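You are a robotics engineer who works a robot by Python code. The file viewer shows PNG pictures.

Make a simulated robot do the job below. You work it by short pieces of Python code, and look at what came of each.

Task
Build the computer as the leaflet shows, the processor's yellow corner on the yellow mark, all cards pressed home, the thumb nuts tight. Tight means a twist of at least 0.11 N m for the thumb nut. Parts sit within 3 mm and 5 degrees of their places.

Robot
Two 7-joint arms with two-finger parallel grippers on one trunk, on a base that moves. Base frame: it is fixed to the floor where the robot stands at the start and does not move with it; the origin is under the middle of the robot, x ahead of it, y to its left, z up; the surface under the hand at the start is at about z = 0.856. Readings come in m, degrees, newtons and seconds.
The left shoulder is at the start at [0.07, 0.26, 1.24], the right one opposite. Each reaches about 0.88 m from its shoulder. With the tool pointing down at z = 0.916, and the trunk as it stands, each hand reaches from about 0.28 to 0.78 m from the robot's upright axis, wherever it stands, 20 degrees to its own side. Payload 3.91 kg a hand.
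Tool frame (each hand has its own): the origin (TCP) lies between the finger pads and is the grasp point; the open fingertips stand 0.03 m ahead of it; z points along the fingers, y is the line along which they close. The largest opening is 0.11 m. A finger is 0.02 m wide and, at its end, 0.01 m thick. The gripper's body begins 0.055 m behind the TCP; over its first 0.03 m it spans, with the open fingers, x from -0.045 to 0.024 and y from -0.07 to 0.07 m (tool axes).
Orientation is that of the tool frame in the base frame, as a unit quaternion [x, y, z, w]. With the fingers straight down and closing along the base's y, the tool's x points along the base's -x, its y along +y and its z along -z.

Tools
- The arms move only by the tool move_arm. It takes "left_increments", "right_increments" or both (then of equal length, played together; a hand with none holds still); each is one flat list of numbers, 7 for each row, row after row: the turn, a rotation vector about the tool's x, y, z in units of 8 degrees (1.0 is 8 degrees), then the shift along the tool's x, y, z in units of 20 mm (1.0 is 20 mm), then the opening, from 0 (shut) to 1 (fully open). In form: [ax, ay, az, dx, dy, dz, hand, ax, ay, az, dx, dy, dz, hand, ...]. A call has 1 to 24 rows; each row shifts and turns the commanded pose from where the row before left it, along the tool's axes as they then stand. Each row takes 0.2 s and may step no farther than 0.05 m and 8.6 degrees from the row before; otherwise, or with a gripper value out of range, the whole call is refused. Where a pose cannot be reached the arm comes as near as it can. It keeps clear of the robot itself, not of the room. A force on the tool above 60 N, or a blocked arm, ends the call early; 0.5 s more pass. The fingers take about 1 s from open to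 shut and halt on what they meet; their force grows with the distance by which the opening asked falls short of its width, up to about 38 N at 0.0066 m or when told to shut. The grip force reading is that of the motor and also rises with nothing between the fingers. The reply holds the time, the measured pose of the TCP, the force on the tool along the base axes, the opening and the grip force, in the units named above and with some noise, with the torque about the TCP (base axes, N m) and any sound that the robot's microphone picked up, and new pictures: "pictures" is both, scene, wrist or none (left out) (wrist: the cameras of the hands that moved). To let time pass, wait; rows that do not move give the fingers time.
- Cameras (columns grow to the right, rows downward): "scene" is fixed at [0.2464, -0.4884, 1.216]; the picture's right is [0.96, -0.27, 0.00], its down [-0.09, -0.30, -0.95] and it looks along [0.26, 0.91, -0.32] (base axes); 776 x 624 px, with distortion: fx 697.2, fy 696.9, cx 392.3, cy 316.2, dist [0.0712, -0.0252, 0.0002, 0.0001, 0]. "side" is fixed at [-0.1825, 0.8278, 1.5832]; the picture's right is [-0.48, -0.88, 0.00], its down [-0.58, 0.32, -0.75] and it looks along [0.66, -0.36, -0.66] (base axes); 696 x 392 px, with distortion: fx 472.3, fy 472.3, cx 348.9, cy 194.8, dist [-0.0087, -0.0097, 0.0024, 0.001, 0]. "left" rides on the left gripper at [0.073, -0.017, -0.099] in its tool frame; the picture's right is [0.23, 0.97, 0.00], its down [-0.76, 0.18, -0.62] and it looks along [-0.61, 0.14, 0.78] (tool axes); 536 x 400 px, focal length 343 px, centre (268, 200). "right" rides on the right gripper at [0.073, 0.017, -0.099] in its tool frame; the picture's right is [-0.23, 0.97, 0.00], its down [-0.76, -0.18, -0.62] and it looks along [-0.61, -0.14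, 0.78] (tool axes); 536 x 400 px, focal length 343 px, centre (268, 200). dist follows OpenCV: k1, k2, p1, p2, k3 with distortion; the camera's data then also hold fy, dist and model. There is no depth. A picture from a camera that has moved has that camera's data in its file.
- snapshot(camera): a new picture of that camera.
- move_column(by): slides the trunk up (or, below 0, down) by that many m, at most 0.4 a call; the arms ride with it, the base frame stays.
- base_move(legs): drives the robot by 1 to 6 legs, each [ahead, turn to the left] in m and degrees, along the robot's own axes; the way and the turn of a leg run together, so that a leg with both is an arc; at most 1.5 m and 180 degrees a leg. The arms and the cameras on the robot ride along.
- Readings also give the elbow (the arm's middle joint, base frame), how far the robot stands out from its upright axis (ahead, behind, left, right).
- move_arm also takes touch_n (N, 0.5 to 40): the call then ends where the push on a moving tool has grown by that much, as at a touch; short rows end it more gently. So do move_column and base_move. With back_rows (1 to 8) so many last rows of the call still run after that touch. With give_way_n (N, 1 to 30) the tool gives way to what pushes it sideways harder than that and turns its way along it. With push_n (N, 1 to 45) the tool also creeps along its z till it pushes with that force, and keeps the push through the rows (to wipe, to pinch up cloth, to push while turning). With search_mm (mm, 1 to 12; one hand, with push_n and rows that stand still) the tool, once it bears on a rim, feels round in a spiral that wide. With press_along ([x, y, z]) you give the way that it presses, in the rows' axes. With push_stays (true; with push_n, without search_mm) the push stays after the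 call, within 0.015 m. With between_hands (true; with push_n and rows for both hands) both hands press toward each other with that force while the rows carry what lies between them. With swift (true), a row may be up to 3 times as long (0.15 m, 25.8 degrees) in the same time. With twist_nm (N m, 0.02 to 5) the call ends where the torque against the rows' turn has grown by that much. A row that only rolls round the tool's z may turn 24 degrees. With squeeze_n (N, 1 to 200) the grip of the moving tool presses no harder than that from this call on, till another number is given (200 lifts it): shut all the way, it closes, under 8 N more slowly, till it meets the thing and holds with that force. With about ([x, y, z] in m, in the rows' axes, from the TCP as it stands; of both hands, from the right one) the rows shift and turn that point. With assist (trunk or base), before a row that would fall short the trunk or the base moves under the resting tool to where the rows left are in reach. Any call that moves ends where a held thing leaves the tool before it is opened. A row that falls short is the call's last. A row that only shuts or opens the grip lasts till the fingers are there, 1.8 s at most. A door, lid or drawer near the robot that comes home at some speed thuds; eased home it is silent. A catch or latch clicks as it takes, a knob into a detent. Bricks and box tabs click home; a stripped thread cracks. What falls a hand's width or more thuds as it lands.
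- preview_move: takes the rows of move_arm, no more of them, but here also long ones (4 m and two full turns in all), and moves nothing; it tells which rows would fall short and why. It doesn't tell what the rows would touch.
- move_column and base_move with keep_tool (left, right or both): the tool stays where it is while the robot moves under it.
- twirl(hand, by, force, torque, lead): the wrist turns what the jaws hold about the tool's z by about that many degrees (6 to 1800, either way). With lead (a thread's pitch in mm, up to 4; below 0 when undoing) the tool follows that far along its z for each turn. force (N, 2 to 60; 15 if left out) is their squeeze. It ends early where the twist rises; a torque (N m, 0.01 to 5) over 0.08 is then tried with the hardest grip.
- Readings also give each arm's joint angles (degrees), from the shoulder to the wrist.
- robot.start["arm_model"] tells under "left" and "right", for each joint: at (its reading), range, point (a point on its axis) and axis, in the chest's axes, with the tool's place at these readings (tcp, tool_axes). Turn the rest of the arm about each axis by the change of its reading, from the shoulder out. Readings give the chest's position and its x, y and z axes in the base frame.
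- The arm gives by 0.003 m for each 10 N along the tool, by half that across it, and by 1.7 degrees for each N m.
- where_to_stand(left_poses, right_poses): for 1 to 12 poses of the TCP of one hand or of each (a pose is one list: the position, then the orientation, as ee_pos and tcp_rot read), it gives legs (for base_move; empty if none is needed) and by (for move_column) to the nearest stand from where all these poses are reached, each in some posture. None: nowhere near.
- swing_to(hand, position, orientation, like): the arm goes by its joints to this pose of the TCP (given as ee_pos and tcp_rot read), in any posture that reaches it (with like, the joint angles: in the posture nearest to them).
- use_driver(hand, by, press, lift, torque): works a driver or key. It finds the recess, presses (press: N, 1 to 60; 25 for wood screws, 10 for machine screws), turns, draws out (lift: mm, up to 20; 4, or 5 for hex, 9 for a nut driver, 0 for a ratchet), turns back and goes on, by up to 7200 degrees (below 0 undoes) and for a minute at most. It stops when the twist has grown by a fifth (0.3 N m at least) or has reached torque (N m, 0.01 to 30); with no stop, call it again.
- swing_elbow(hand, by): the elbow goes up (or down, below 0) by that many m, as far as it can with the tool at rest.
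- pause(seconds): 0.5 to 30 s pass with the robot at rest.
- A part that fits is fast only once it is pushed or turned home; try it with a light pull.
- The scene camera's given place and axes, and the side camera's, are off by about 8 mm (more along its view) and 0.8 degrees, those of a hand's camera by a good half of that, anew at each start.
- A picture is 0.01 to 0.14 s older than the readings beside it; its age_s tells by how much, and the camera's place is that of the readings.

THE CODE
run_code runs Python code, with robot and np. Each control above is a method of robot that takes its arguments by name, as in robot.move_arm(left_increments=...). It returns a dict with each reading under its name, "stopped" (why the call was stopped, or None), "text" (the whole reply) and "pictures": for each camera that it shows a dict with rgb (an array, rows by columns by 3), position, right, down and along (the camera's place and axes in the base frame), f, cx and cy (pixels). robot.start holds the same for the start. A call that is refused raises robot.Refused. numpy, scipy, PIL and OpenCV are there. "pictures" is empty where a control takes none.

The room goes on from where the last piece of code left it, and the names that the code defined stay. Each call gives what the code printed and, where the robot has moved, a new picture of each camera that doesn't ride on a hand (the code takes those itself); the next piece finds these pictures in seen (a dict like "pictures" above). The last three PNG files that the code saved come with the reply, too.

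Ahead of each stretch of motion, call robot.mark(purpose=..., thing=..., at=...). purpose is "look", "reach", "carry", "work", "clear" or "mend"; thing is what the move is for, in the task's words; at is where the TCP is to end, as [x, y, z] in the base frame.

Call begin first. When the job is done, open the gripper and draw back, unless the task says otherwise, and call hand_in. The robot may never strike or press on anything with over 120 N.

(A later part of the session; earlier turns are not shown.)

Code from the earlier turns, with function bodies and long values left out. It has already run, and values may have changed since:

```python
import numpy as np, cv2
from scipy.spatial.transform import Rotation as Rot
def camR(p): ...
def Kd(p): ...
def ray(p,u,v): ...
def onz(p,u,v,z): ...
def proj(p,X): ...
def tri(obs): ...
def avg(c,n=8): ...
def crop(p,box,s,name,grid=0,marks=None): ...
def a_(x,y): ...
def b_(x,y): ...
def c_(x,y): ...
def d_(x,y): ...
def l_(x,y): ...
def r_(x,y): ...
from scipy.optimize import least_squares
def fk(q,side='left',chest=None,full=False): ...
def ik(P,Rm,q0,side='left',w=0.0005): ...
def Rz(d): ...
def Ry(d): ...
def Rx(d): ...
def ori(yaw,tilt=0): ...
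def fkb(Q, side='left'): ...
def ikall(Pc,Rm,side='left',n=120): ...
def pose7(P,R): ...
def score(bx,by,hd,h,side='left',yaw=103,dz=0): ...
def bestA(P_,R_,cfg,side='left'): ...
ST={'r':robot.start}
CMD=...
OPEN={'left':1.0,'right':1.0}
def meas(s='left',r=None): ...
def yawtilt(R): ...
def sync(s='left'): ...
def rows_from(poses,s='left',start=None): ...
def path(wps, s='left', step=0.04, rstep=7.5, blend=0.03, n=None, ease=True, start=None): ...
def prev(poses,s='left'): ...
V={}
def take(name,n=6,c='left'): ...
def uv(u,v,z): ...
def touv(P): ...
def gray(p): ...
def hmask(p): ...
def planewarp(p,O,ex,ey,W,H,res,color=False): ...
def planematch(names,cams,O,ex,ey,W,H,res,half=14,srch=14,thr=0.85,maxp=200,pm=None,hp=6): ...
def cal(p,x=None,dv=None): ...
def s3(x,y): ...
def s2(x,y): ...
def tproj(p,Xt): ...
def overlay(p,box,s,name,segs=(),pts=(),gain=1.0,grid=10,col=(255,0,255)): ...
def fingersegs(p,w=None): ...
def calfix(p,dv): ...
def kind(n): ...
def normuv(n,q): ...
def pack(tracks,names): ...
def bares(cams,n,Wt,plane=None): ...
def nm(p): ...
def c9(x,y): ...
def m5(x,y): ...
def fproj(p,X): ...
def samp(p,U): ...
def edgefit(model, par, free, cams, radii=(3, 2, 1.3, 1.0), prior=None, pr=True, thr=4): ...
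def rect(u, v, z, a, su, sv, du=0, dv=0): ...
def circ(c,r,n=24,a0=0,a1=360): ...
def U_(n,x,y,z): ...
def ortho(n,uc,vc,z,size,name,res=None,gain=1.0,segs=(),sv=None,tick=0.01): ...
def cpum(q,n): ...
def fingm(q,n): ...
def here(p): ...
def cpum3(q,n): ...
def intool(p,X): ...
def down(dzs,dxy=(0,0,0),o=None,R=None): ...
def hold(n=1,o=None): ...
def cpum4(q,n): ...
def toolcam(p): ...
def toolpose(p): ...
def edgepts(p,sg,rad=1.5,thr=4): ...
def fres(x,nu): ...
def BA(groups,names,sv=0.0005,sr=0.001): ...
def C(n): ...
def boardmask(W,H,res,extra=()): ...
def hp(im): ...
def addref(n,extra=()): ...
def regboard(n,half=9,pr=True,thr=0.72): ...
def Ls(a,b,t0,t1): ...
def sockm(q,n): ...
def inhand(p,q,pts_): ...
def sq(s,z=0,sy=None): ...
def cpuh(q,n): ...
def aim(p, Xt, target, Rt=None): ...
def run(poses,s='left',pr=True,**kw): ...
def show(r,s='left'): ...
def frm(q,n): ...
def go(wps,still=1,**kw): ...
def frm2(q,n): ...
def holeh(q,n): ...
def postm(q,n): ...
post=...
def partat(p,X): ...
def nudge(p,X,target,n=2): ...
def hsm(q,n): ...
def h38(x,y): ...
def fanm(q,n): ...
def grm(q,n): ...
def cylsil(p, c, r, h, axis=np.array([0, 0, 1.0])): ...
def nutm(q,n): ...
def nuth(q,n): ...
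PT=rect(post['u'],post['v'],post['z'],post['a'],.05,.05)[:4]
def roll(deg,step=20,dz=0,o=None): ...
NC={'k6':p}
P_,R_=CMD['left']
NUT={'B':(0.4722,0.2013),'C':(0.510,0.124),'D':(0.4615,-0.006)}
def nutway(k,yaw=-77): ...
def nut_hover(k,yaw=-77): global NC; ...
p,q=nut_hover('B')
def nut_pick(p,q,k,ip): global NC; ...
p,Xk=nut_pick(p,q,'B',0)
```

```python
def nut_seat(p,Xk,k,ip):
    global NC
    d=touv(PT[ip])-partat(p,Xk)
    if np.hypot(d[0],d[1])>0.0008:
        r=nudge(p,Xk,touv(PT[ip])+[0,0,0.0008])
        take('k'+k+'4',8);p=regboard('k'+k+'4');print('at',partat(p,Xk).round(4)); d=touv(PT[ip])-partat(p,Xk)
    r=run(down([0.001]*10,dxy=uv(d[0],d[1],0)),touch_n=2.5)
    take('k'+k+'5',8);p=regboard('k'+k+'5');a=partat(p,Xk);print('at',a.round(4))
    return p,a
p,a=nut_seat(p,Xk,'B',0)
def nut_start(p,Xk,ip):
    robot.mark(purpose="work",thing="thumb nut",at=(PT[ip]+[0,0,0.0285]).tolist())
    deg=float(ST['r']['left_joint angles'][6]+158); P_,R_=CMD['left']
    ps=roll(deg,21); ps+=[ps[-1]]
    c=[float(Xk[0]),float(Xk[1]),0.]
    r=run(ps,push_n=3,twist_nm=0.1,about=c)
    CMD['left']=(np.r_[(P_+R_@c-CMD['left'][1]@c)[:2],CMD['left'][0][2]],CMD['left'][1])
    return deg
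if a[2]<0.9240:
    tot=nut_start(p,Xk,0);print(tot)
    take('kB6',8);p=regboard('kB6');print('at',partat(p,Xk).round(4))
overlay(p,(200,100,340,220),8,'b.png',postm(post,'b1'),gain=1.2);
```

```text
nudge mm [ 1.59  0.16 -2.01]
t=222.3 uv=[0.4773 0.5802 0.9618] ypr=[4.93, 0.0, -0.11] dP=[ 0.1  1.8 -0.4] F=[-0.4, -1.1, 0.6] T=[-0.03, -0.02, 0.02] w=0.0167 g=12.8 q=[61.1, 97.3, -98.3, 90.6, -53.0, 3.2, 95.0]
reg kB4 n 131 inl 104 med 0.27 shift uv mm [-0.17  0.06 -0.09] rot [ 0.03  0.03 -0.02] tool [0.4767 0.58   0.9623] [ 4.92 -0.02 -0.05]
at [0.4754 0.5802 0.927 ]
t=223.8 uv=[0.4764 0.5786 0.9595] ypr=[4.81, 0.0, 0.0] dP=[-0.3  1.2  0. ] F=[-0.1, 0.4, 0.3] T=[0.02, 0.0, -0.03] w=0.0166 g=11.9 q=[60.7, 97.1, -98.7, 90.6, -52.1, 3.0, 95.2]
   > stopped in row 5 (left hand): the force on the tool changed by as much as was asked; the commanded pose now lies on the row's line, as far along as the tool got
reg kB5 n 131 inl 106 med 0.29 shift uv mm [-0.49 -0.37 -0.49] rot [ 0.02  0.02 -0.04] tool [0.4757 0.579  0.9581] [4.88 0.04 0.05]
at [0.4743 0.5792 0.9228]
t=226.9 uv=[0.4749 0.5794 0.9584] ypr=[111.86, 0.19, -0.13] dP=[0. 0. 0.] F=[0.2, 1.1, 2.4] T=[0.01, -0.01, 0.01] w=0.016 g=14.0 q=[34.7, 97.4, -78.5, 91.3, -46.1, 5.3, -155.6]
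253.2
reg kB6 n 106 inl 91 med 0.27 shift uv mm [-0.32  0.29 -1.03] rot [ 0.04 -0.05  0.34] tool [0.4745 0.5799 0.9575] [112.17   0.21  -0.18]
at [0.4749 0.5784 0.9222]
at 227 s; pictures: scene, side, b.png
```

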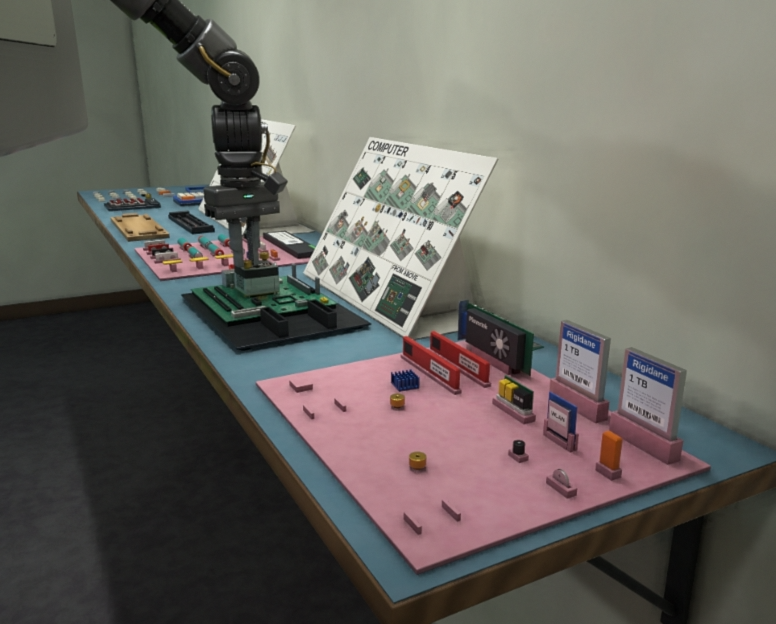

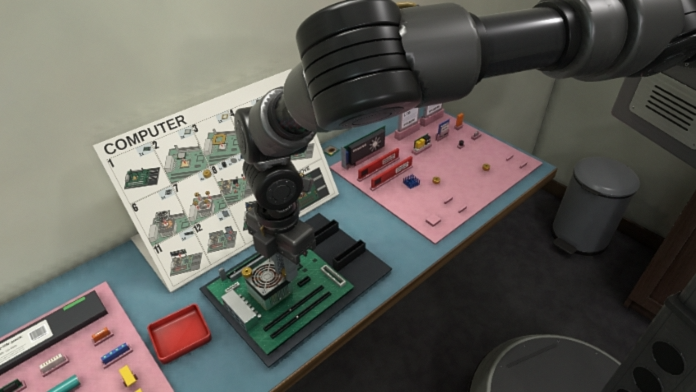

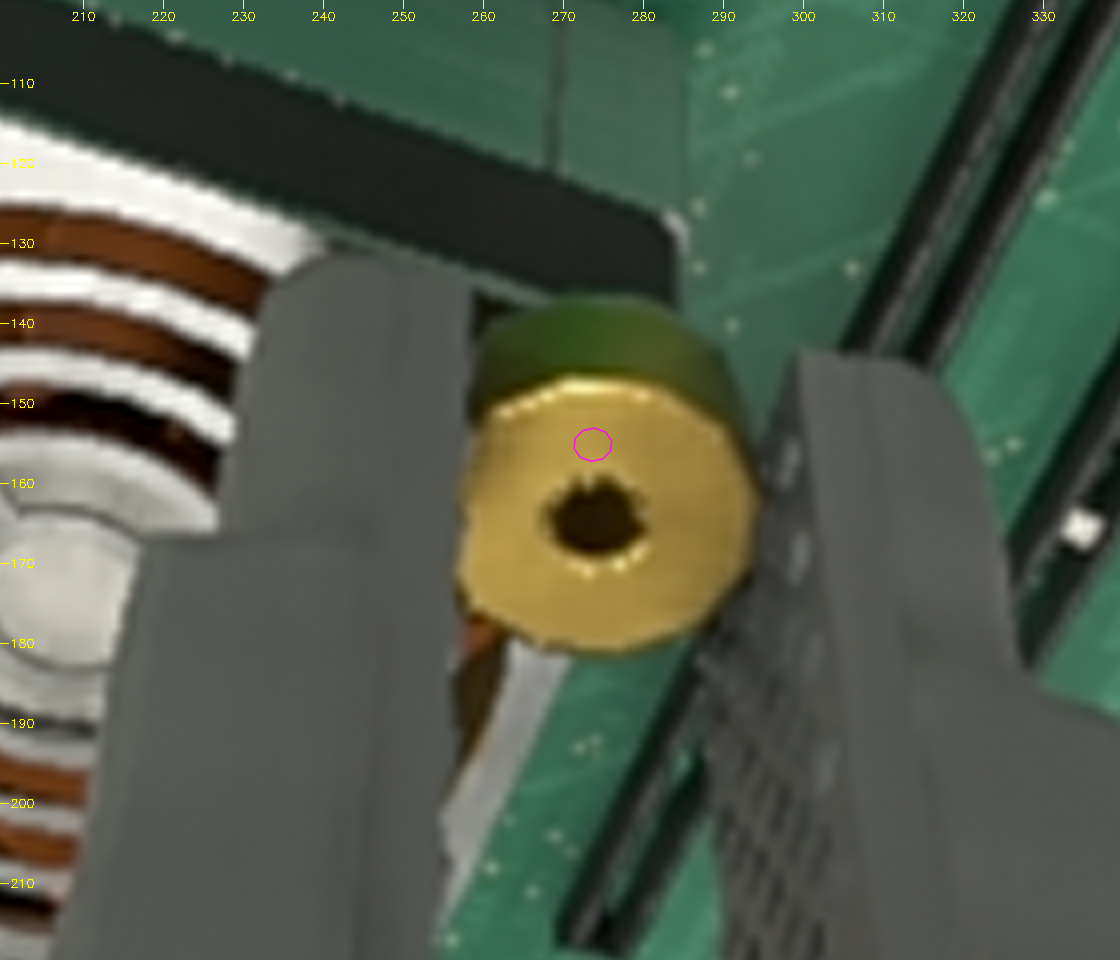

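```python
def strokes(k,ip,p,total,goal=1460,amp=300):
    first=True
    while total<goal-40:
        a=min(amp,goal-total)
        run(hold(1,0.24),pr=False)
        if first:
            d=touv(PT[ip])-touv(p['tool'][0]); P_,R_=CMD['left']; CMDn=P_+uv(d[0],d[1],0.0003)
            ps=[(CMDn,R_,0.24)]; sv=CMD['left']; CMD['left']=(CMDn,R_); ps+=roll(-a,23.2); CMD['left']=sv; first=False
        else: ps=roll(-a,23.2)
        run(ps,pr=False)
        run(hold(1,0.0),squeeze_n=12,pr=False)
        r=run(roll(a,21.5,dz=0.0007*a/360),twist_nm=0.08); total+=a
        if r['stopped']: break
    take('k'+k+'7',8);p=regboard('k'+k+'7'); print('total',total)
    return p,total
p,tot=strokes('B',0,p,tot)
overlay(p,(180,80,360,230),7,'b.png',[circ(PT[0]*[1,1,0]+[0,0,0.9315],.009)],gain=1.2);
```

```text
t=235.8 uv=[0.4762 0.5779 0.9565] ypr=[111.6, 0.06, 0.09] dP=[ 0.9 -0.3 -1.6] F=[-0.6, -1.2, -0.7] T=[-0.01, 0.05, 0.04] w=0.0171 g=9.9 q=[29.4, 98.1, -73.5, 92.1, -46.0, 5.7, -155.0]
t=244.4 uv=[0.4749 0.5778 0.9569] ypr=[111.76, 0.13, -0.22] dP=[-0.4 -0.4 -0.6] F=[2.8, -0.8, 0.3] T=[-0.01, 0.01, 0.02] w=0.0163 g=10.0 q=[26.8, 99.1, -71.3, 93.2, -45.1, 5.9, -154.1]
t=253.0 uv=[0.4744 0.5782 0.9572] ypr=[111.92, -0.03, -0.25] dP=[-0.9  0.   0.3] F=[-0.1, 2.3, 1.5] T=[0.07, -0.06, 0.05] w=0.0175 g=9.8 q=[26.4, 99.1, -70.6, 93.2, -45.7, 5.7, -153.8]
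t=262.2 uv=[0.4748 0.5795 0.9574] ypr=[-110.04, 0.67, 0.05] dP=[0. 0. 0.] F=[1.3, 0.7, 0.0] T=[0.03, 0.02, -0.05] w=0.0162 g=10.2 q=[32.6, 99.3, -75.0, 93.6, -47.4, 4.7, -16.3]
   > stopped in row 9 (left hand): the torque grew by the amount asked; the commanded pose is now the measured one
reg kB7 n 114 inl 99 med 0.27 shift uv mm [-0.94 -0.25 -1.04] rot [ 0.03  0.   -0.34] tool [0.4745 0.5794 0.9568] [-1.1035e+02  6.5000e-01  1.0000e-01]
total 1453.2
at 262 s; pictures: scene, side, b.png
```

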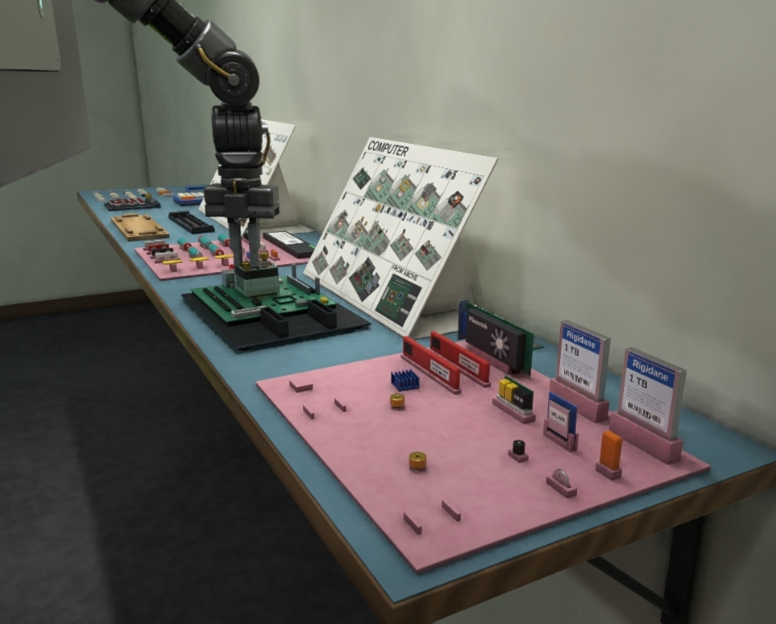

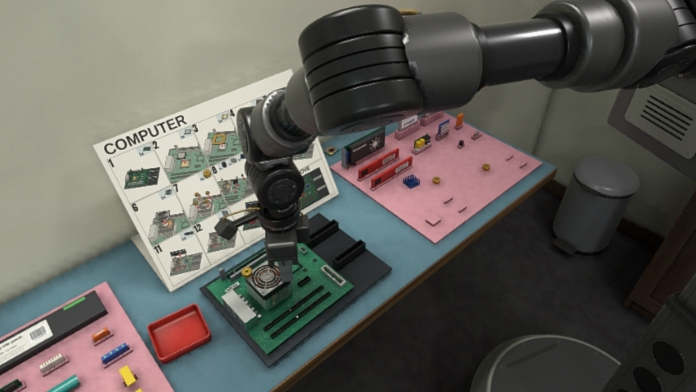

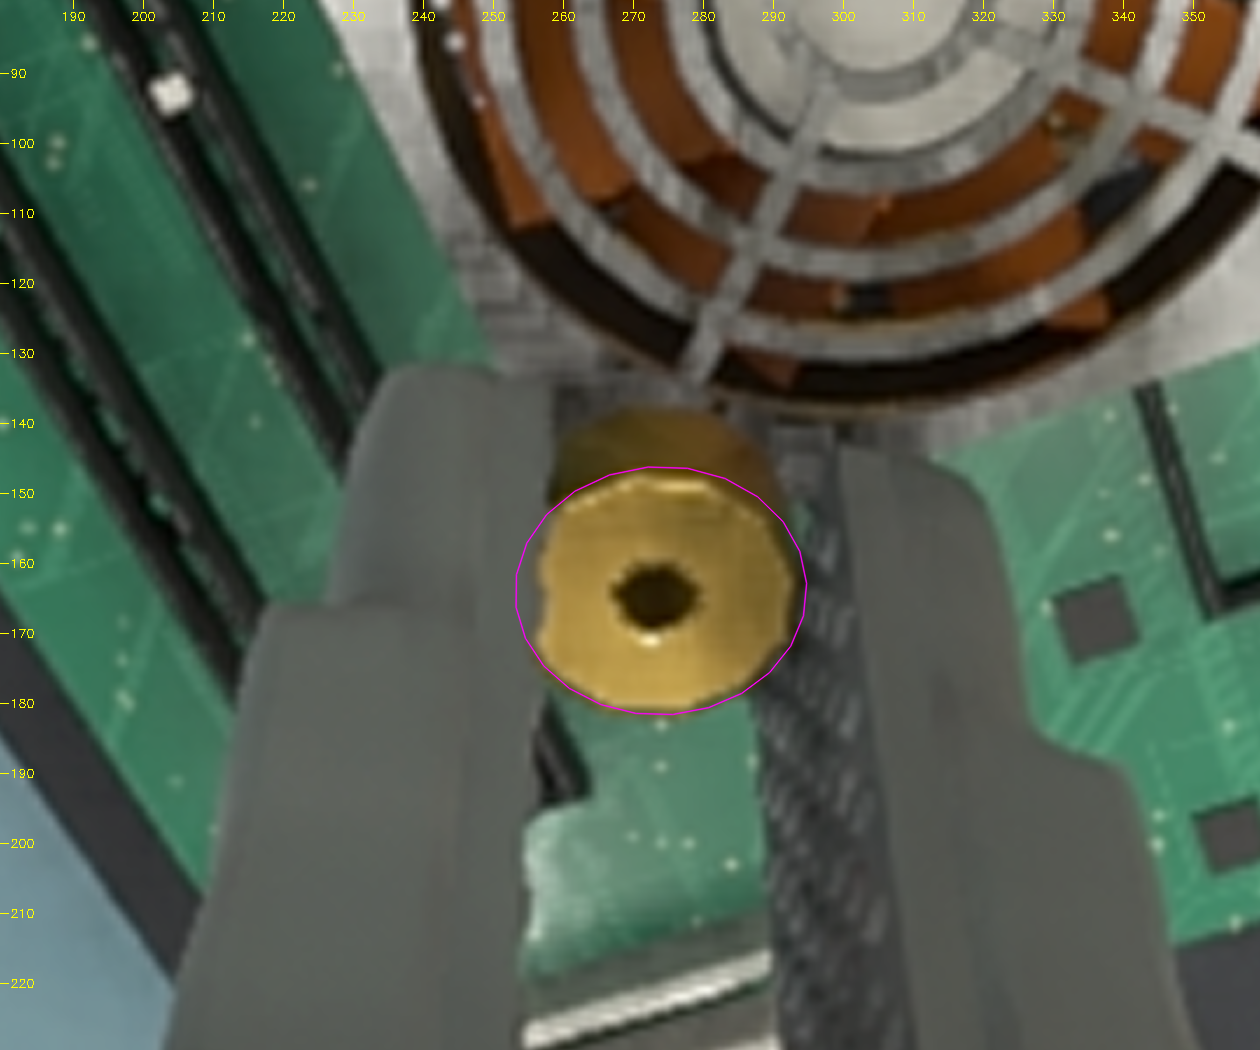

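```python
def nut_finish(k,ip):
    r=robot.twirl(hand='left',by=540,force=15,torque=0.16,lead=0.7);ST['r']=r;sync();OPEN['left']=r['left_gripper_width']/0.11;show(r)
    take('k'+k+'8',8);p=regboard('k'+k+'8');CMD['left']=toolpose(V['k'+k+'8'])
    q=nuttop(p,ip)
    return p,r
def nuttop(p,ip,name='b.png'):
    def m(q,n): return [circ(PT[ip]*[1,1,0]+[0,0,q['z']],q['r'],24)]
    q=edgefit(m,dict(z=.9315,r=.0085),['z','r'],{'n':p},radii=(2,1.5,1))
    c=fproj(p,PT[ip])[0].astype(int)
    overlay(p,(c[0]-60,c[1]-45,c[0]+60,c[1]+55),7,name,m(q,0),gain=1.2); return q
print(ST['r']['text'])
nuttop(C('k8'),2);nuttop(C('k7'),2);nuttop(C('kB7'),0)
p,r=nut_finish('B',0)
```

```text
time_s: 262.2
left_ee_pos: [0.3323, 0.6715, 0.9574]
left_tcp_rot: [0.819, 0.573, 0.005, -0.003]
left_wrist_force: [1.3, 0.7, 0.0]
left_torque: [0.03, 0.02, -0.05]
left_gripper_width: 0.0162
left_grasp_force: 10.2
left_joint angles: [32.6, 99.3, -75.0, 93.6, -47.4, 4.7, -16.3]
left_elbow: [0.1608, 0.6248, 1.3784]
right_ee_pos: [0.532, -0.2905, 1.2593]
right_tcp_rot: [0.26, 0.966, 0.001, 0.001]
right_wrist_force: [-0.3, -0.6, -0.1]
right_torque: [-0.02, 0.01, 0.01]
right_gripper_width: 0.1101
right_grasp_force: 0.0
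right_joint angles: [136.2, 22.3, -134.4, 102.0, -58.3, 36.3, -172.7]
right_elbow: [0.3219, -0.419, 1.5883]
left joints allow a turn about the tool's z of: [160.0, -190.0]
trunk travel left (down, up): [-0.857, 0.083]
robot x, y, heading: [0.0304, 0.0029, -5.9]
stands out: [0.579, 0.284, 0.8, 0.46]
chest position: [0.0293, -0.0019, 1.3475]
chest axes: [[0.9945, -0.1046, -0.0002], [0.1046, 0.9945, -0.0006], [0.0002, 0.0006, 1.0]]
stopped in row 9 (left hand): the torque grew by the amount asked; the commanded pose is now the measured one
{'z': 0.9317, 'r': 0.0086} n 48 med 0.22
{'z': 0.9318, 'r': 0.0086} n 47 med 0.32
{'z': 0.9318, 'r': 0.0083} n 44 med 0.4
t=299.4 uv=[0.4766 0.5786 0.9563] ypr=[172.09, 0.56, -0.15] dP=[0. 0. 0.] F=[-0.5, 0.0, 0.2] T=[0.02, -0.02, -0.01] w=0.0262 g=0.0 q=[7.1, 101.2, -57.7, 94.0, -38.5, 8.0, -90.7]
   > fingers rolled: 454.0
   > strokes: 5
   > stopped: the twist at the wrist rose to the torque asked for
reg kB8 n 125 inl 95 med 0.29 shift uv mm [-0.41  0.06 -0.43] rot [-0.03 -0.02 -0.04] tool [0.4757 0.5789 0.9556] [ 1.7193e+02  6.0000e-01 -1.3000e-01]
{'z': 0.9319, 'r': 0.0086} n 50 med 0.3
at 299 s; pictures: scene, side, b.png
```

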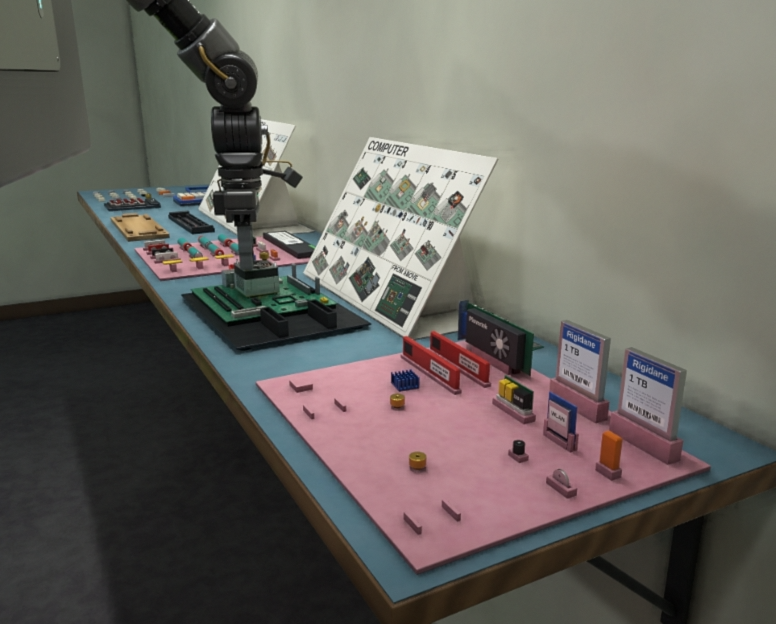

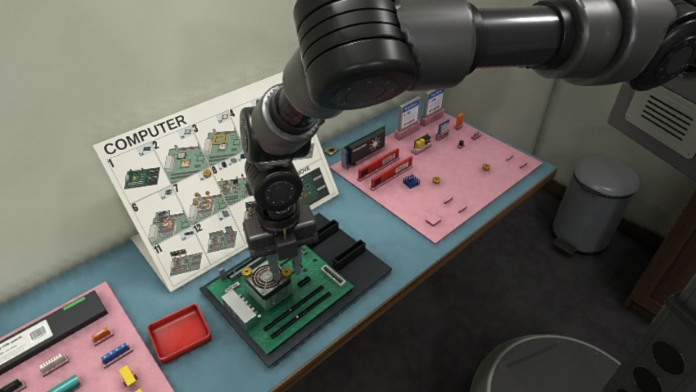

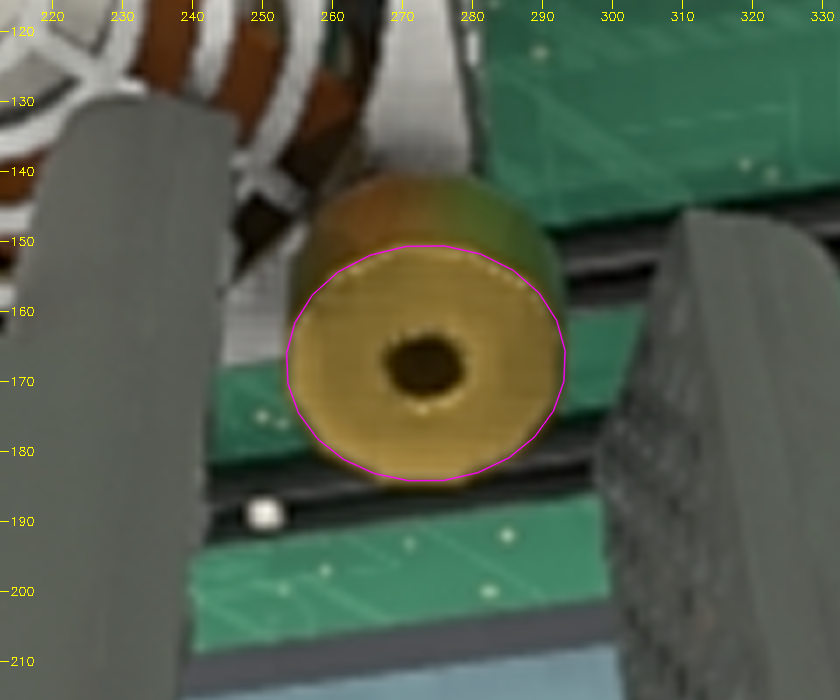

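```python
def nut_clear(ip):
    robot.mark(purpose="clear",thing="thumb nut",at=(PT[ip]+[0,0,0.056]).tolist())
    P_,R_=CMD['left']; y=float(yawtilt(R_)[0])
    return go([(P_+[0,0,0.028],ori(y),0.27)],still=0,step=0.02)
nut_clear(0)
t=robot.preview_move(left_increments=rows_from(path(nutway('C'),step=0.045,blend=0.04,rstep=8.3)))['text'];print(t)
if 'every row' in t: p,q=nut_hover('C')
print(ST['r']['chest position'])
```

```text
t=300.7 uv=[0.4753 0.578  0.9835] ypr=[171.98, -0.01, -0.11] dP=[-0.8 -0.9 -0.6] F=[0.1, 0.8, -0.2] T=[0.02, 0.01, -0.01] w=0.0292 g=0.0 q=[7.5, 103.7, -56.7, 95.9, -40.1, 9.0, -89.9]
every row is in reach
t=304.5 uv=[0.5091 0.1198 0.9072] ypr=[-76.93, 0.02, -0.16] dP=[-0.9 -4.2  1.2] F=[0.5, -0.4, 0.2] T=[0.0, 0.0, 0.0] w=0.0292 g=0.1 q=[70.6, 41.9, -103.6, 110.3, -69.5, -22.5, 85.0]
tool uv [0.5088 0.1204 0.9073] [-7.691e+01  3.000e-02 -9.000e-02] err vs cmd (uv mm) [-1.2 -3.6  1.3]
{'u': 0.5107, 'v': 0.1213} n 49 med 0.2
nut in tool [ 0.83  1.92 39.56]
[0.0306, -0.0024, 1.3639]
at 305 s; pictures: scene, side, a.png
```

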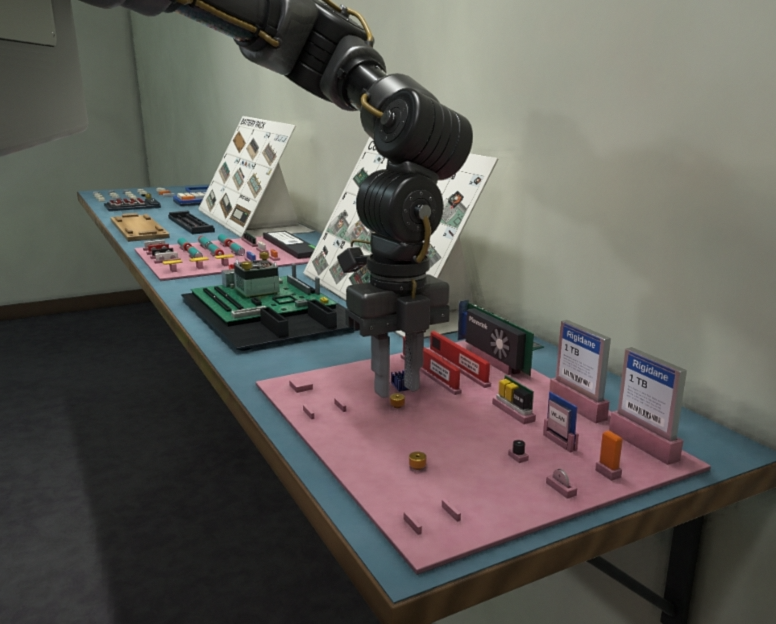

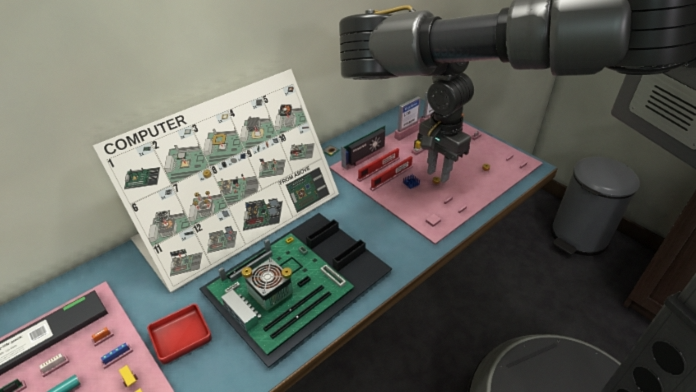

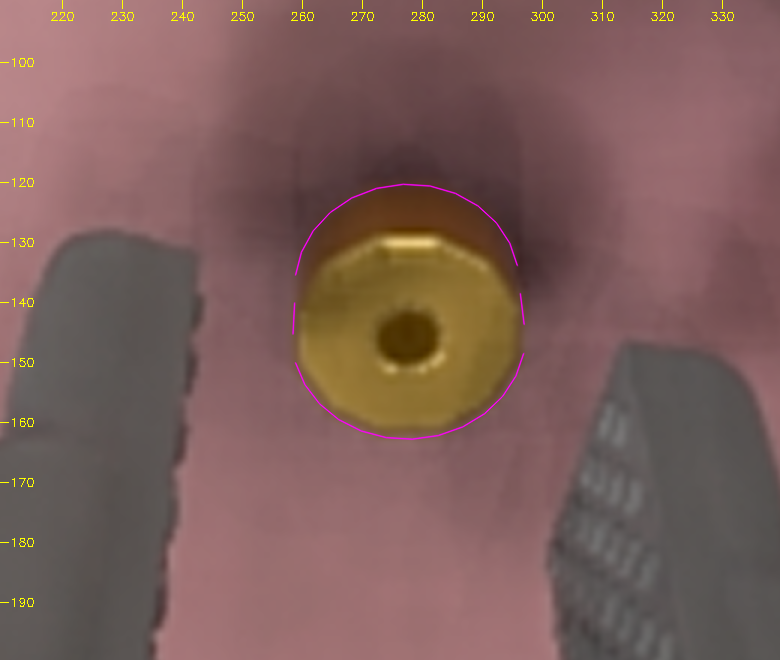

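```python
HIST=[]
def refit(pr=False):
    global HIST
    if not HIST: return
    c0=CMD['left'][0]
    def f(z):
        Rr=Rot.from_rotvec(z[3:]*1e-3).as_matrix(); e=[]
        for i,(Pc,Rc,Pm,Rm) in enumerate(HIST):
            e+=[(Rr@(Pc-c0)+c0+z[:3]*1e-3-Pm)/0.001,Rot.from_matrix(Rr@Rc@Rm.T).as_rotvec()/0.004]
        return np.concatenate(e)
    z=least_squares(f,np.zeros(6)).x; Rr=Rot.from_rotvec(z[3:]*1e-3).as_matrix()
    HIST=[(Rr@(Pc-c0)+c0+z[:3]*1e-3,Rr@Rc,Pm,Rm) for Pc,Rc,Pm,Rm in HIST][-10:]
    CMD['left']=(c0+z[:3]*1e-3,Rr@CMD['left'][1])
    if pr: print('refit',(touv(z[:3])).round(1),np.degrees(z[3:]*1e-3).round(2))
def note_pose(p=None):
    Pm,Rm=meas() if p is None else toolpose(p); HIST.append((*CMD['left'],Pm,Rm)); refit(True)
HIST=[(uv(0.4761,0.5789,0.9841),ori(171.93),uv(0.4753,0.578,0.9835),ori(171.98))]
note_pose(V['kC1'])
p,Xk=nut_pick(p,q,'C',1)
note_pose(V['kC3'])
```

```text
refit [-1.  -2.3  0.8] [-0.13  0.02  0.01]
t=306.4 uv=[0.5112 0.1232 0.8906] ypr=[-76.93, 0.02, -0.16] dP=[0.3 0.6 0.2] F=[0.0, 1.3, 0.4] T=[-0.03, 0.0, 0.01] w=0.0173 g=13.2 q=[68.0, 41.4, -103.9, 106.5, -66.6, -23.5, 81.2]
{'x': 0.0004, 'y': 0.0} n 41 med 0.14
z 0.02313154212025681
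t=310.1 uv=[0.5249 0.5812 0.9641] ypr=[4.93, -0.23, -0.01] dP=[ 0.1  1.4 -0.2] F=[-0.2, 0.6, 0.2] T=[0.0, -0.04, 0.01] w=0.0175 g=12.7 q=[69.4, 90.9, -102.5, 80.5, -57.1, 5.5, 92.0]
reg kC3 n 137 inl 105 med 0.34 shift uv mm [-0.77  0.34  0.16] rot [-0.01  0.04 -0.06] tool [0.5241 0.5816 0.9641] [ 4.82 -0.21  0.05]
{'x': 0.0004, 'y': 0.0001} n 42 med 0.31
at [0.5239 0.5817 0.9288] want [0.5247 0.5807 0.9262]
refit [ 0.1  0.5 -0.1] [ 0.01 -0.08 -0.02]
at 310 s; pictures: scene, side, b.png
```

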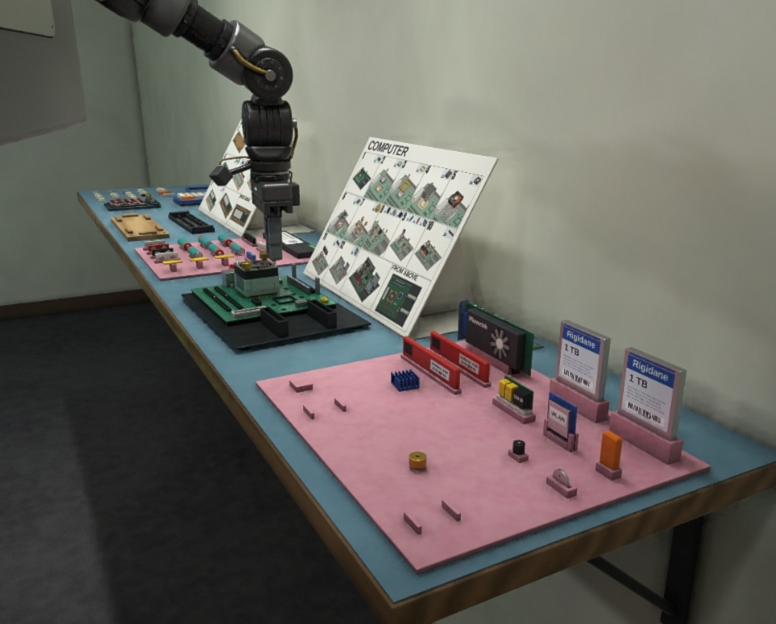

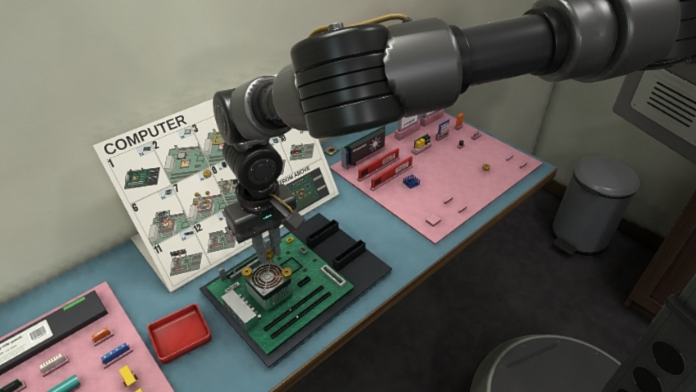

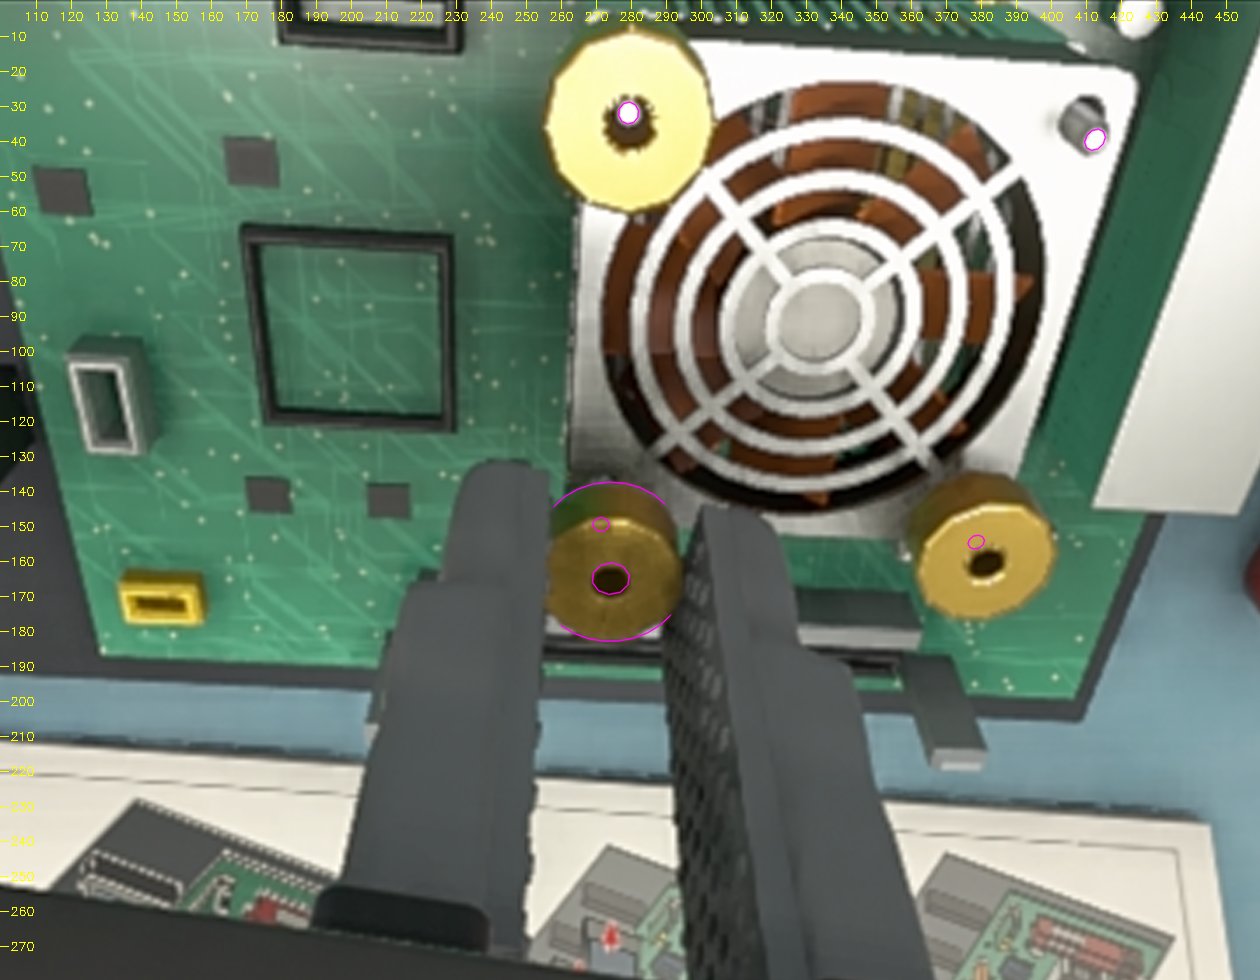

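```python
def holez(p,ip):
    # height of the nut's top from the centre of its dark hole
    c=fproj(p,PT[ip]*[1,1,0]+[0,0,0.933])[0]; x0,y0=int(round(c[0])),int(round(c[1]))
    g=p['rgb'][y0-10:y0+11,x0-10:x0+11,0].astype(float); lo=g[7:14,7:14].min(); hi=np.median(g)
    w=np.clip((lo+0.6*(hi-lo)-g)/(0.4*(hi-lo)),0,1); yy,xx=np.mgrid[-10:11,-10:11]; w*=(xx**2+yy**2<81)
    u_=np.array([x0+(w*xx).sum()/w.sum(),y0+(w*yy).sum()/w.sum()])
    zs=np.arange(.928,.940,.00005); e=[np.linalg.norm(fproj(p,PT[ip]*[1,1,0]+[0,0,z])[0]-u_) for z in zs]
    return round(float(zs[np.argmin(e)]),5),round(float(min(e)),2)
for n,ip in [('k5',2),('k6',2),('k7',2),('k8',2),('kB5',0),('kB6',0),('kB7',0),('kB8',0)]: print(n,holez(C(n),ip))
p,a=nut_seat(p,Xk,'C',1)
print(holez(p,1))
def strokes(k,ip,p,total,goal=1460,amp=300):
    first=True;i=0
    while total<goal-40:
        a=min(amp,goal-total)
        run(hold(1,0.24),pr=False)
        d=touv(PT[ip])-touv(p['tool'][0]); P_,R_=CMD['left']
        if first:
            CMDn=P_+uv(d[0],d[1],0.0); R2=ori(float(yawtilt(R_)[0]))
            ps=[(CMDn,R2,0.24)]; sv=CMD['left']; CMD['left']=(CMDn,R2); ps+=roll(-a,23.2); CMD['left']=sv; first=False
        else: ps=roll(-a,23.2)
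        run(ps,pr=False)
        run(hold(1,0.0),squeeze_n=12,pr=False); y0=yawtilt(meas()[1])[0]
        r=run(roll(a,21.5,dz=0.001*a/360),twist_nm=0.08)
        total+=a if not r['stopped'] else (y0-yawtilt(meas()[1])[0])%360
        i+=1;take(f'k{k}7{i}',8);p=regboard(f'k{k}7{i}',pr=False); print('total',round(total),'top',holez(p,ip),'tool',touv(p['tool'][0]).round(4))
        if r['stopped']: break
    return p,total
if a[2]<0.9240:
    tot=nut_start(p,Xk,1)
    take('kC6',8);p=regboard('kC6');print(tot,holez(p,1))
    p,tot=strokes('C',1,p,tot,goal=1450)
```

```text
k5 (0.93435, 0.15)
k6 (0.9338, 0.28)
k7 (0.93175, 0.37)
k8 (0.93135, 0.06)
kB5 (0.9343, 0.2)
kB6 (0.934, 0.21)
kB7 (0.9317, 0.56)
kB8 (0.9317, 0.15)
nudge mm [ 0.82 -1.09 -1.78]
t=310.9 uv=[0.5268 0.5804 0.9627] ypr=[4.93, -0.23, -0.01] dP=[1.1 1.2 0.3] F=[-0.3, -0.4, -0.2] T=[0.0, 0.01, 0.01] w=0.0175 g=12.9 q=[69.2, 90.6, -102.6, 80.6, -56.7, 5.3, 92.4]
reg kC4 n 134 inl 101 med 0.31 shift uv mm [-1.23  0.09  0.27] rot [-0.01  0.02 -0.08] tool [0.5256 0.5802 0.9625] [ 4.85 -0.19  0.02]
at [0.5253 0.5804 0.9272]
t=312.7 uv=[0.5248 0.5802 0.9567] ypr=[4.81, -0.23, -0.01] dP=[-0.3  0.8  0. ] F=[-0.1, 0.1, 0.6] T=[-0.01, 0.0, 0.0] w=0.0175 g=12.5 q=[68.6, 90.3, -103.1, 80.0, -55.7, 5.8, 92.4]
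   > stopped in row 7 (left hand): the force on the tool changed by as much as was asked; the commanded pose now lies on the row's line, as far along as the tool got
reg kC5 n 132 inl 100 med 0.32 shift uv mm [-0.07 -0.42  0.67] rot [-0.01  0.   -0.09] tool [0.5249 0.5805 0.9578] [ 4.83 -0.21  0.02]
at [0.5246 0.5807 0.9224]
(0.9342, 0.07)
t=315.6 uv=[0.5226 0.5811 0.9578] ypr=[114.5, -0.12, -0.19] dP=[0. 0. 0.] F=[-0.4, -1.5, 2.6] T=[0.0, 0.03, 0.01] w=0.0175 g=13.6 q=[56.5, 90.1, -91.2, 79.9, -55.7, 5.7, -157.9]
reg kC6 n 137 inl 95 med 0.35 shift uv mm [ 0.54 -0.25 -0.22] rot [ 0.07 -0.02  0.41] tool [0.5245 0.5808 0.9571] [114.97  -0.17  -0.2 ]
250.4 (0.9336, 0.53)
t=324.5 uv=[0.5254 0.5812 0.9554] ypr=[114.49, -0.23, 0.28] dP=[ 0.4  1.4 -1.6] F=[-3.0, 0.3, -0.2] T=[0.02, 0.01, -0.01] w=0.0161 g=8.9 q=[36.3, 89.8, -71.0, 79.3, -56.2, 5.9, -158.3]
total 550 top (0.93305, 0.32) tool [0.5247 0.5813 0.9554]
t=333.5 uv=[0.5256 0.5804 0.9538] ypr=[114.08, -0.13, 0.22] dP=[ 0.7  0.6 -2.3] F=[-1.0, -2.4, 2.8] T=[-0.09, -0.01, 0.02] w=0.017 g=9.5 q=[24.1, 89.6, -58.9, 79.2, -55.9, 5.8, -158.7]
total 850 top (0.93245, 0.21) tool [0.5248 0.5807 0.9541]
t=342.1 uv=[0.5237 0.5796 0.9521] ypr=[114.5, -0.1, 0.06] dP=[-1.3 -0.2 -3.2] F=[0.9, -4.6, -0.1] T=[-0.07, 0.03, 0.01] w=0.0163 g=9.6 q=[16.2, 89.4, -51.1, 79.0, -55.7, 5.7, -158.5]
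total 1150 top (0.93205, 0.84) tool [0.5248 0.5799 0.9522]
t=351.2 uv=[0.5245 0.5811 0.9524] ypr=[114.49, -0.13, 0.22] dP=[-0.5  1.3 -2.1] F=[-3.1, 0.7, 2.3] T=[-0.04, 0.0, 0.03] w=0.0173 g=9.4 q=[12.3, 89.2, -46.8, 78.7, -56.2, 5.6, -158.7]
total 1450 top (0.9311, 0.31) tool [0.5247 0.5816 0.9511]
at 351 s; pictures: scene, side
```

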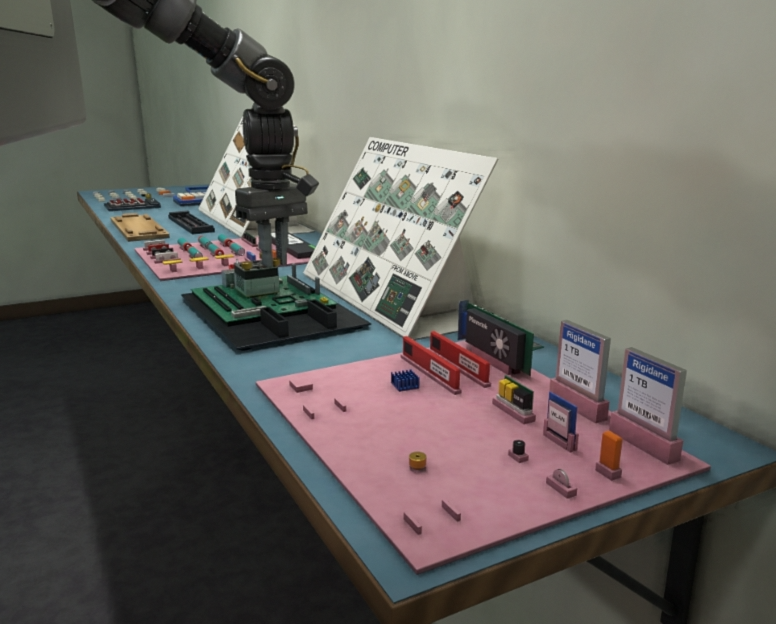

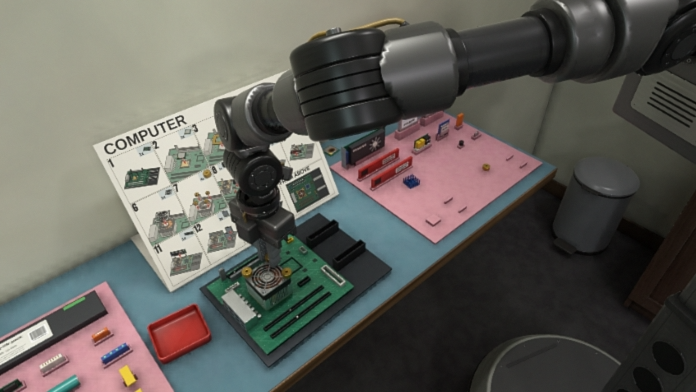

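```python
def regrip(p,ip,back,sq,ztool=0.9545):
    run(hold(1,0.24),pr=False)
    d=np.r_[(touv(PT[ip])-touv(p['tool'][0]))[:2],ztool-p['tool'][0][2]]; P_,R_=CMD['left']
    R2=ori(float(yawtilt(R_)[0])); Pn=P_+uv(*d); sv=CMD['left']; CMD['left']=(Pn,R2); ps=[(Pn,R2,0.24)]+roll(-back,23.2); CMD['left']=sv
    run(ps,pr=False); return run(hold(1,0.0),squeeze_n=sq)
def tighten(maxdeg,tq=0.15,step=5):
    y0=yawtilt(meas()[1])[0]
    r=run(roll(maxdeg,step,dz=0),twist_nm=tq); print('turned',round((y0-yawtilt(meas()[1])[0])%360))
    return r
r=regrip(p,1,260,30)
r=tighten(240,step=10)
take('kC8',8);p=regboard('kC8');print(holez(p,1))
```

```text
t=356.3 uv=[0.5257 0.5807 0.953 ] ypr=[14.59, 0.01, -0.11] dP=[ 0.7  1.8 -4.8] F=[-0.4, -0.2, 1.0] T=[-0.01, -0.03, 0.02] w=0.0169 g=25.7 q=[9.7, 89.7, -44.4, 79.3, -55.8, 5.8, 101.8]
t=363.9 uv=[0.5255 0.5806 0.953 ] ypr=[173.93, -0.11, 0.01] dP=[0. 0. 0.] F=[-0.1, -0.9, 0.7] T=[0.02, 0.03, -0.08] w=0.0161 g=23.2 q=[9.6, 89.7, -44.2, 79.4, -55.9, 5.7, -98.7]
   > stopped in row 21 (left hand): the torque grew by the amount asked; the commanded pose is now the measured one
turned 201
reg kC8 n 213 inl 172 med 0.25 shift uv mm [-0.33 -0.42  0.54] rot [-0.02  0.01 -0.2 ] tool [0.5252 0.5806 0.954 ] [ 1.7376e+02 -1.0000e-01  7.0000e-02]
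(0.9315, 0.43)
at 364 s; pictures: scene, side
```

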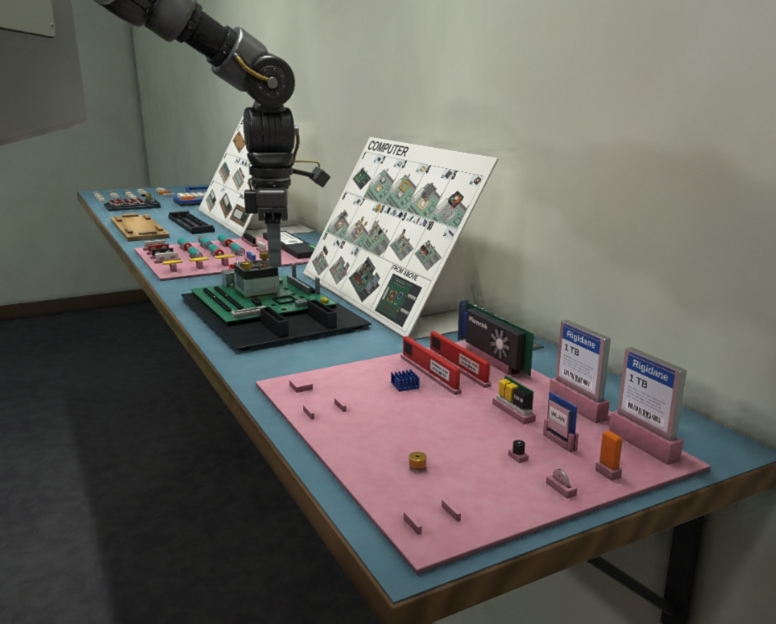

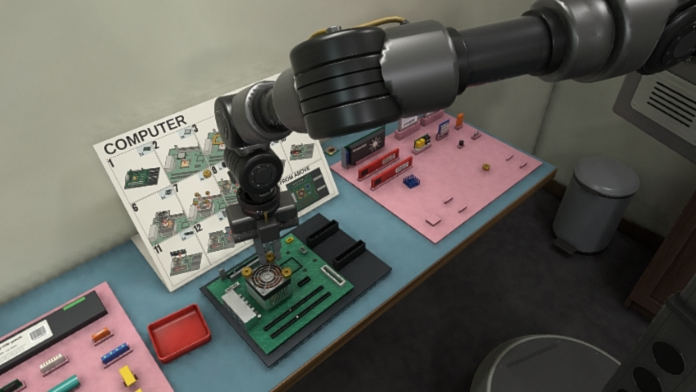

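```python
for i in range(8):
    ps=roll(1.5 if i else 1.0,5); r=run(ps+[ps[-1]],pr=False)
    tz=r['left_torque'][2]; print(round(float(yawtilt(meas()[1])[0]),2),r['left_torque'],r['left_wrist_force'],r['left_gripper_width'])
    if tz>0.14: break
```

```text
173.69 [0.1, 0.03, 0.08] [0.9, 0.0, -0.2] 0.016
171.98 [0.06, -0.02, 0.15] [-0.4, -0.6, 0.2] 0.016
at 365 s; pictures: scene, side
```

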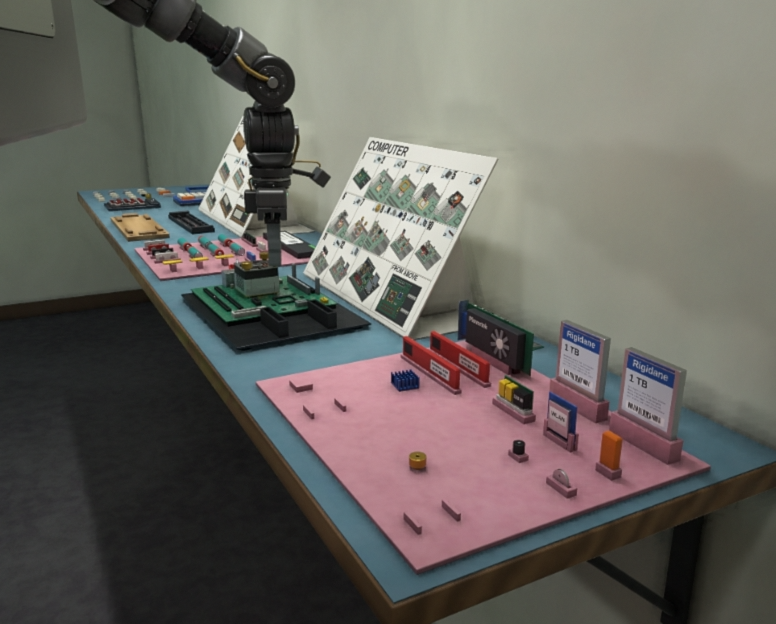

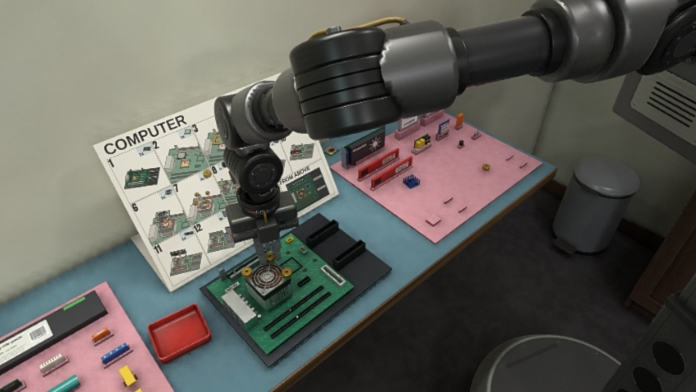

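```python
for i in range(2):
    r=robot.pause(seconds=0.5);ST['r']=r;print(r['left_torque'],r['left_wrist_force'],yawtilt(meas()[1]))
```

```text
[0.01, -0.04, 0.04] [0.4, -1.3, 0.6] [ 1.7174e+02 -2.3000e-01  2.0000e-02]
[-0.01, -0.01, 0.06] [-0.7, -1.0, 0.6] [ 1.7174e+02 -2.3000e-01  2.0000e-02]
at 366 s; pictures: scene, side
```

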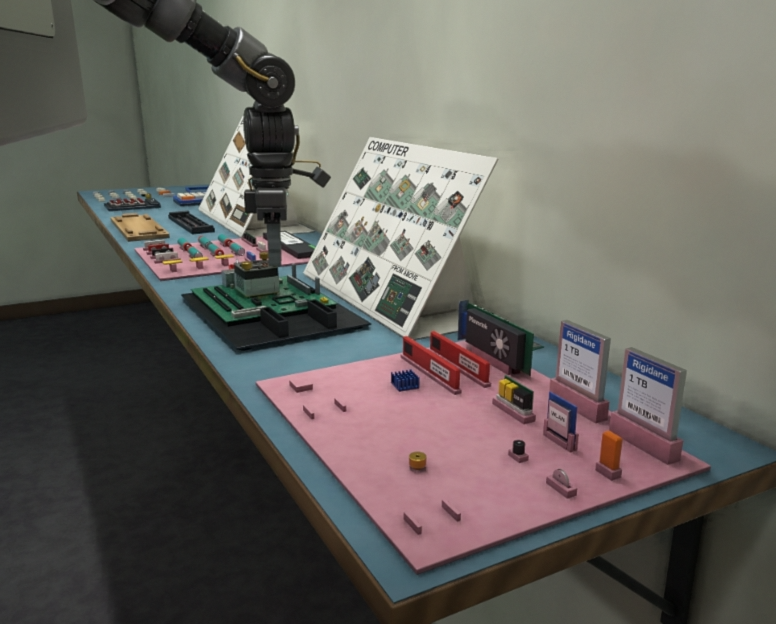

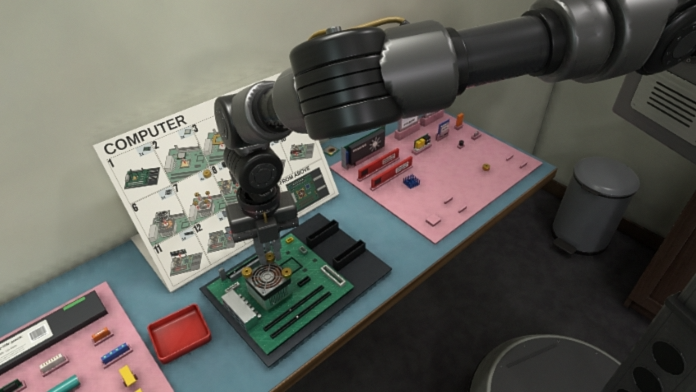

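```python
r=tighten(24,tq=0.13,step=1.0)
```

```text
t=367.2 uv=[0.5255 0.5806 0.953 ] ypr=[170.37, -0.1, 0.12] dP=[0. 0. 0.] F=[-0.8, -1.0, 1.7] T=[-0.02, -0.02, -0.04] w=0.0161 g=22.7 q=[9.6, 89.6, -44.2, 79.3, -55.9, 5.8, -102.4]
   > stopped in row 3 (left hand): the torque grew by the amount asked; the commanded pose is now the measured one
turned 1
at 367 s; pictures: scene, side
```

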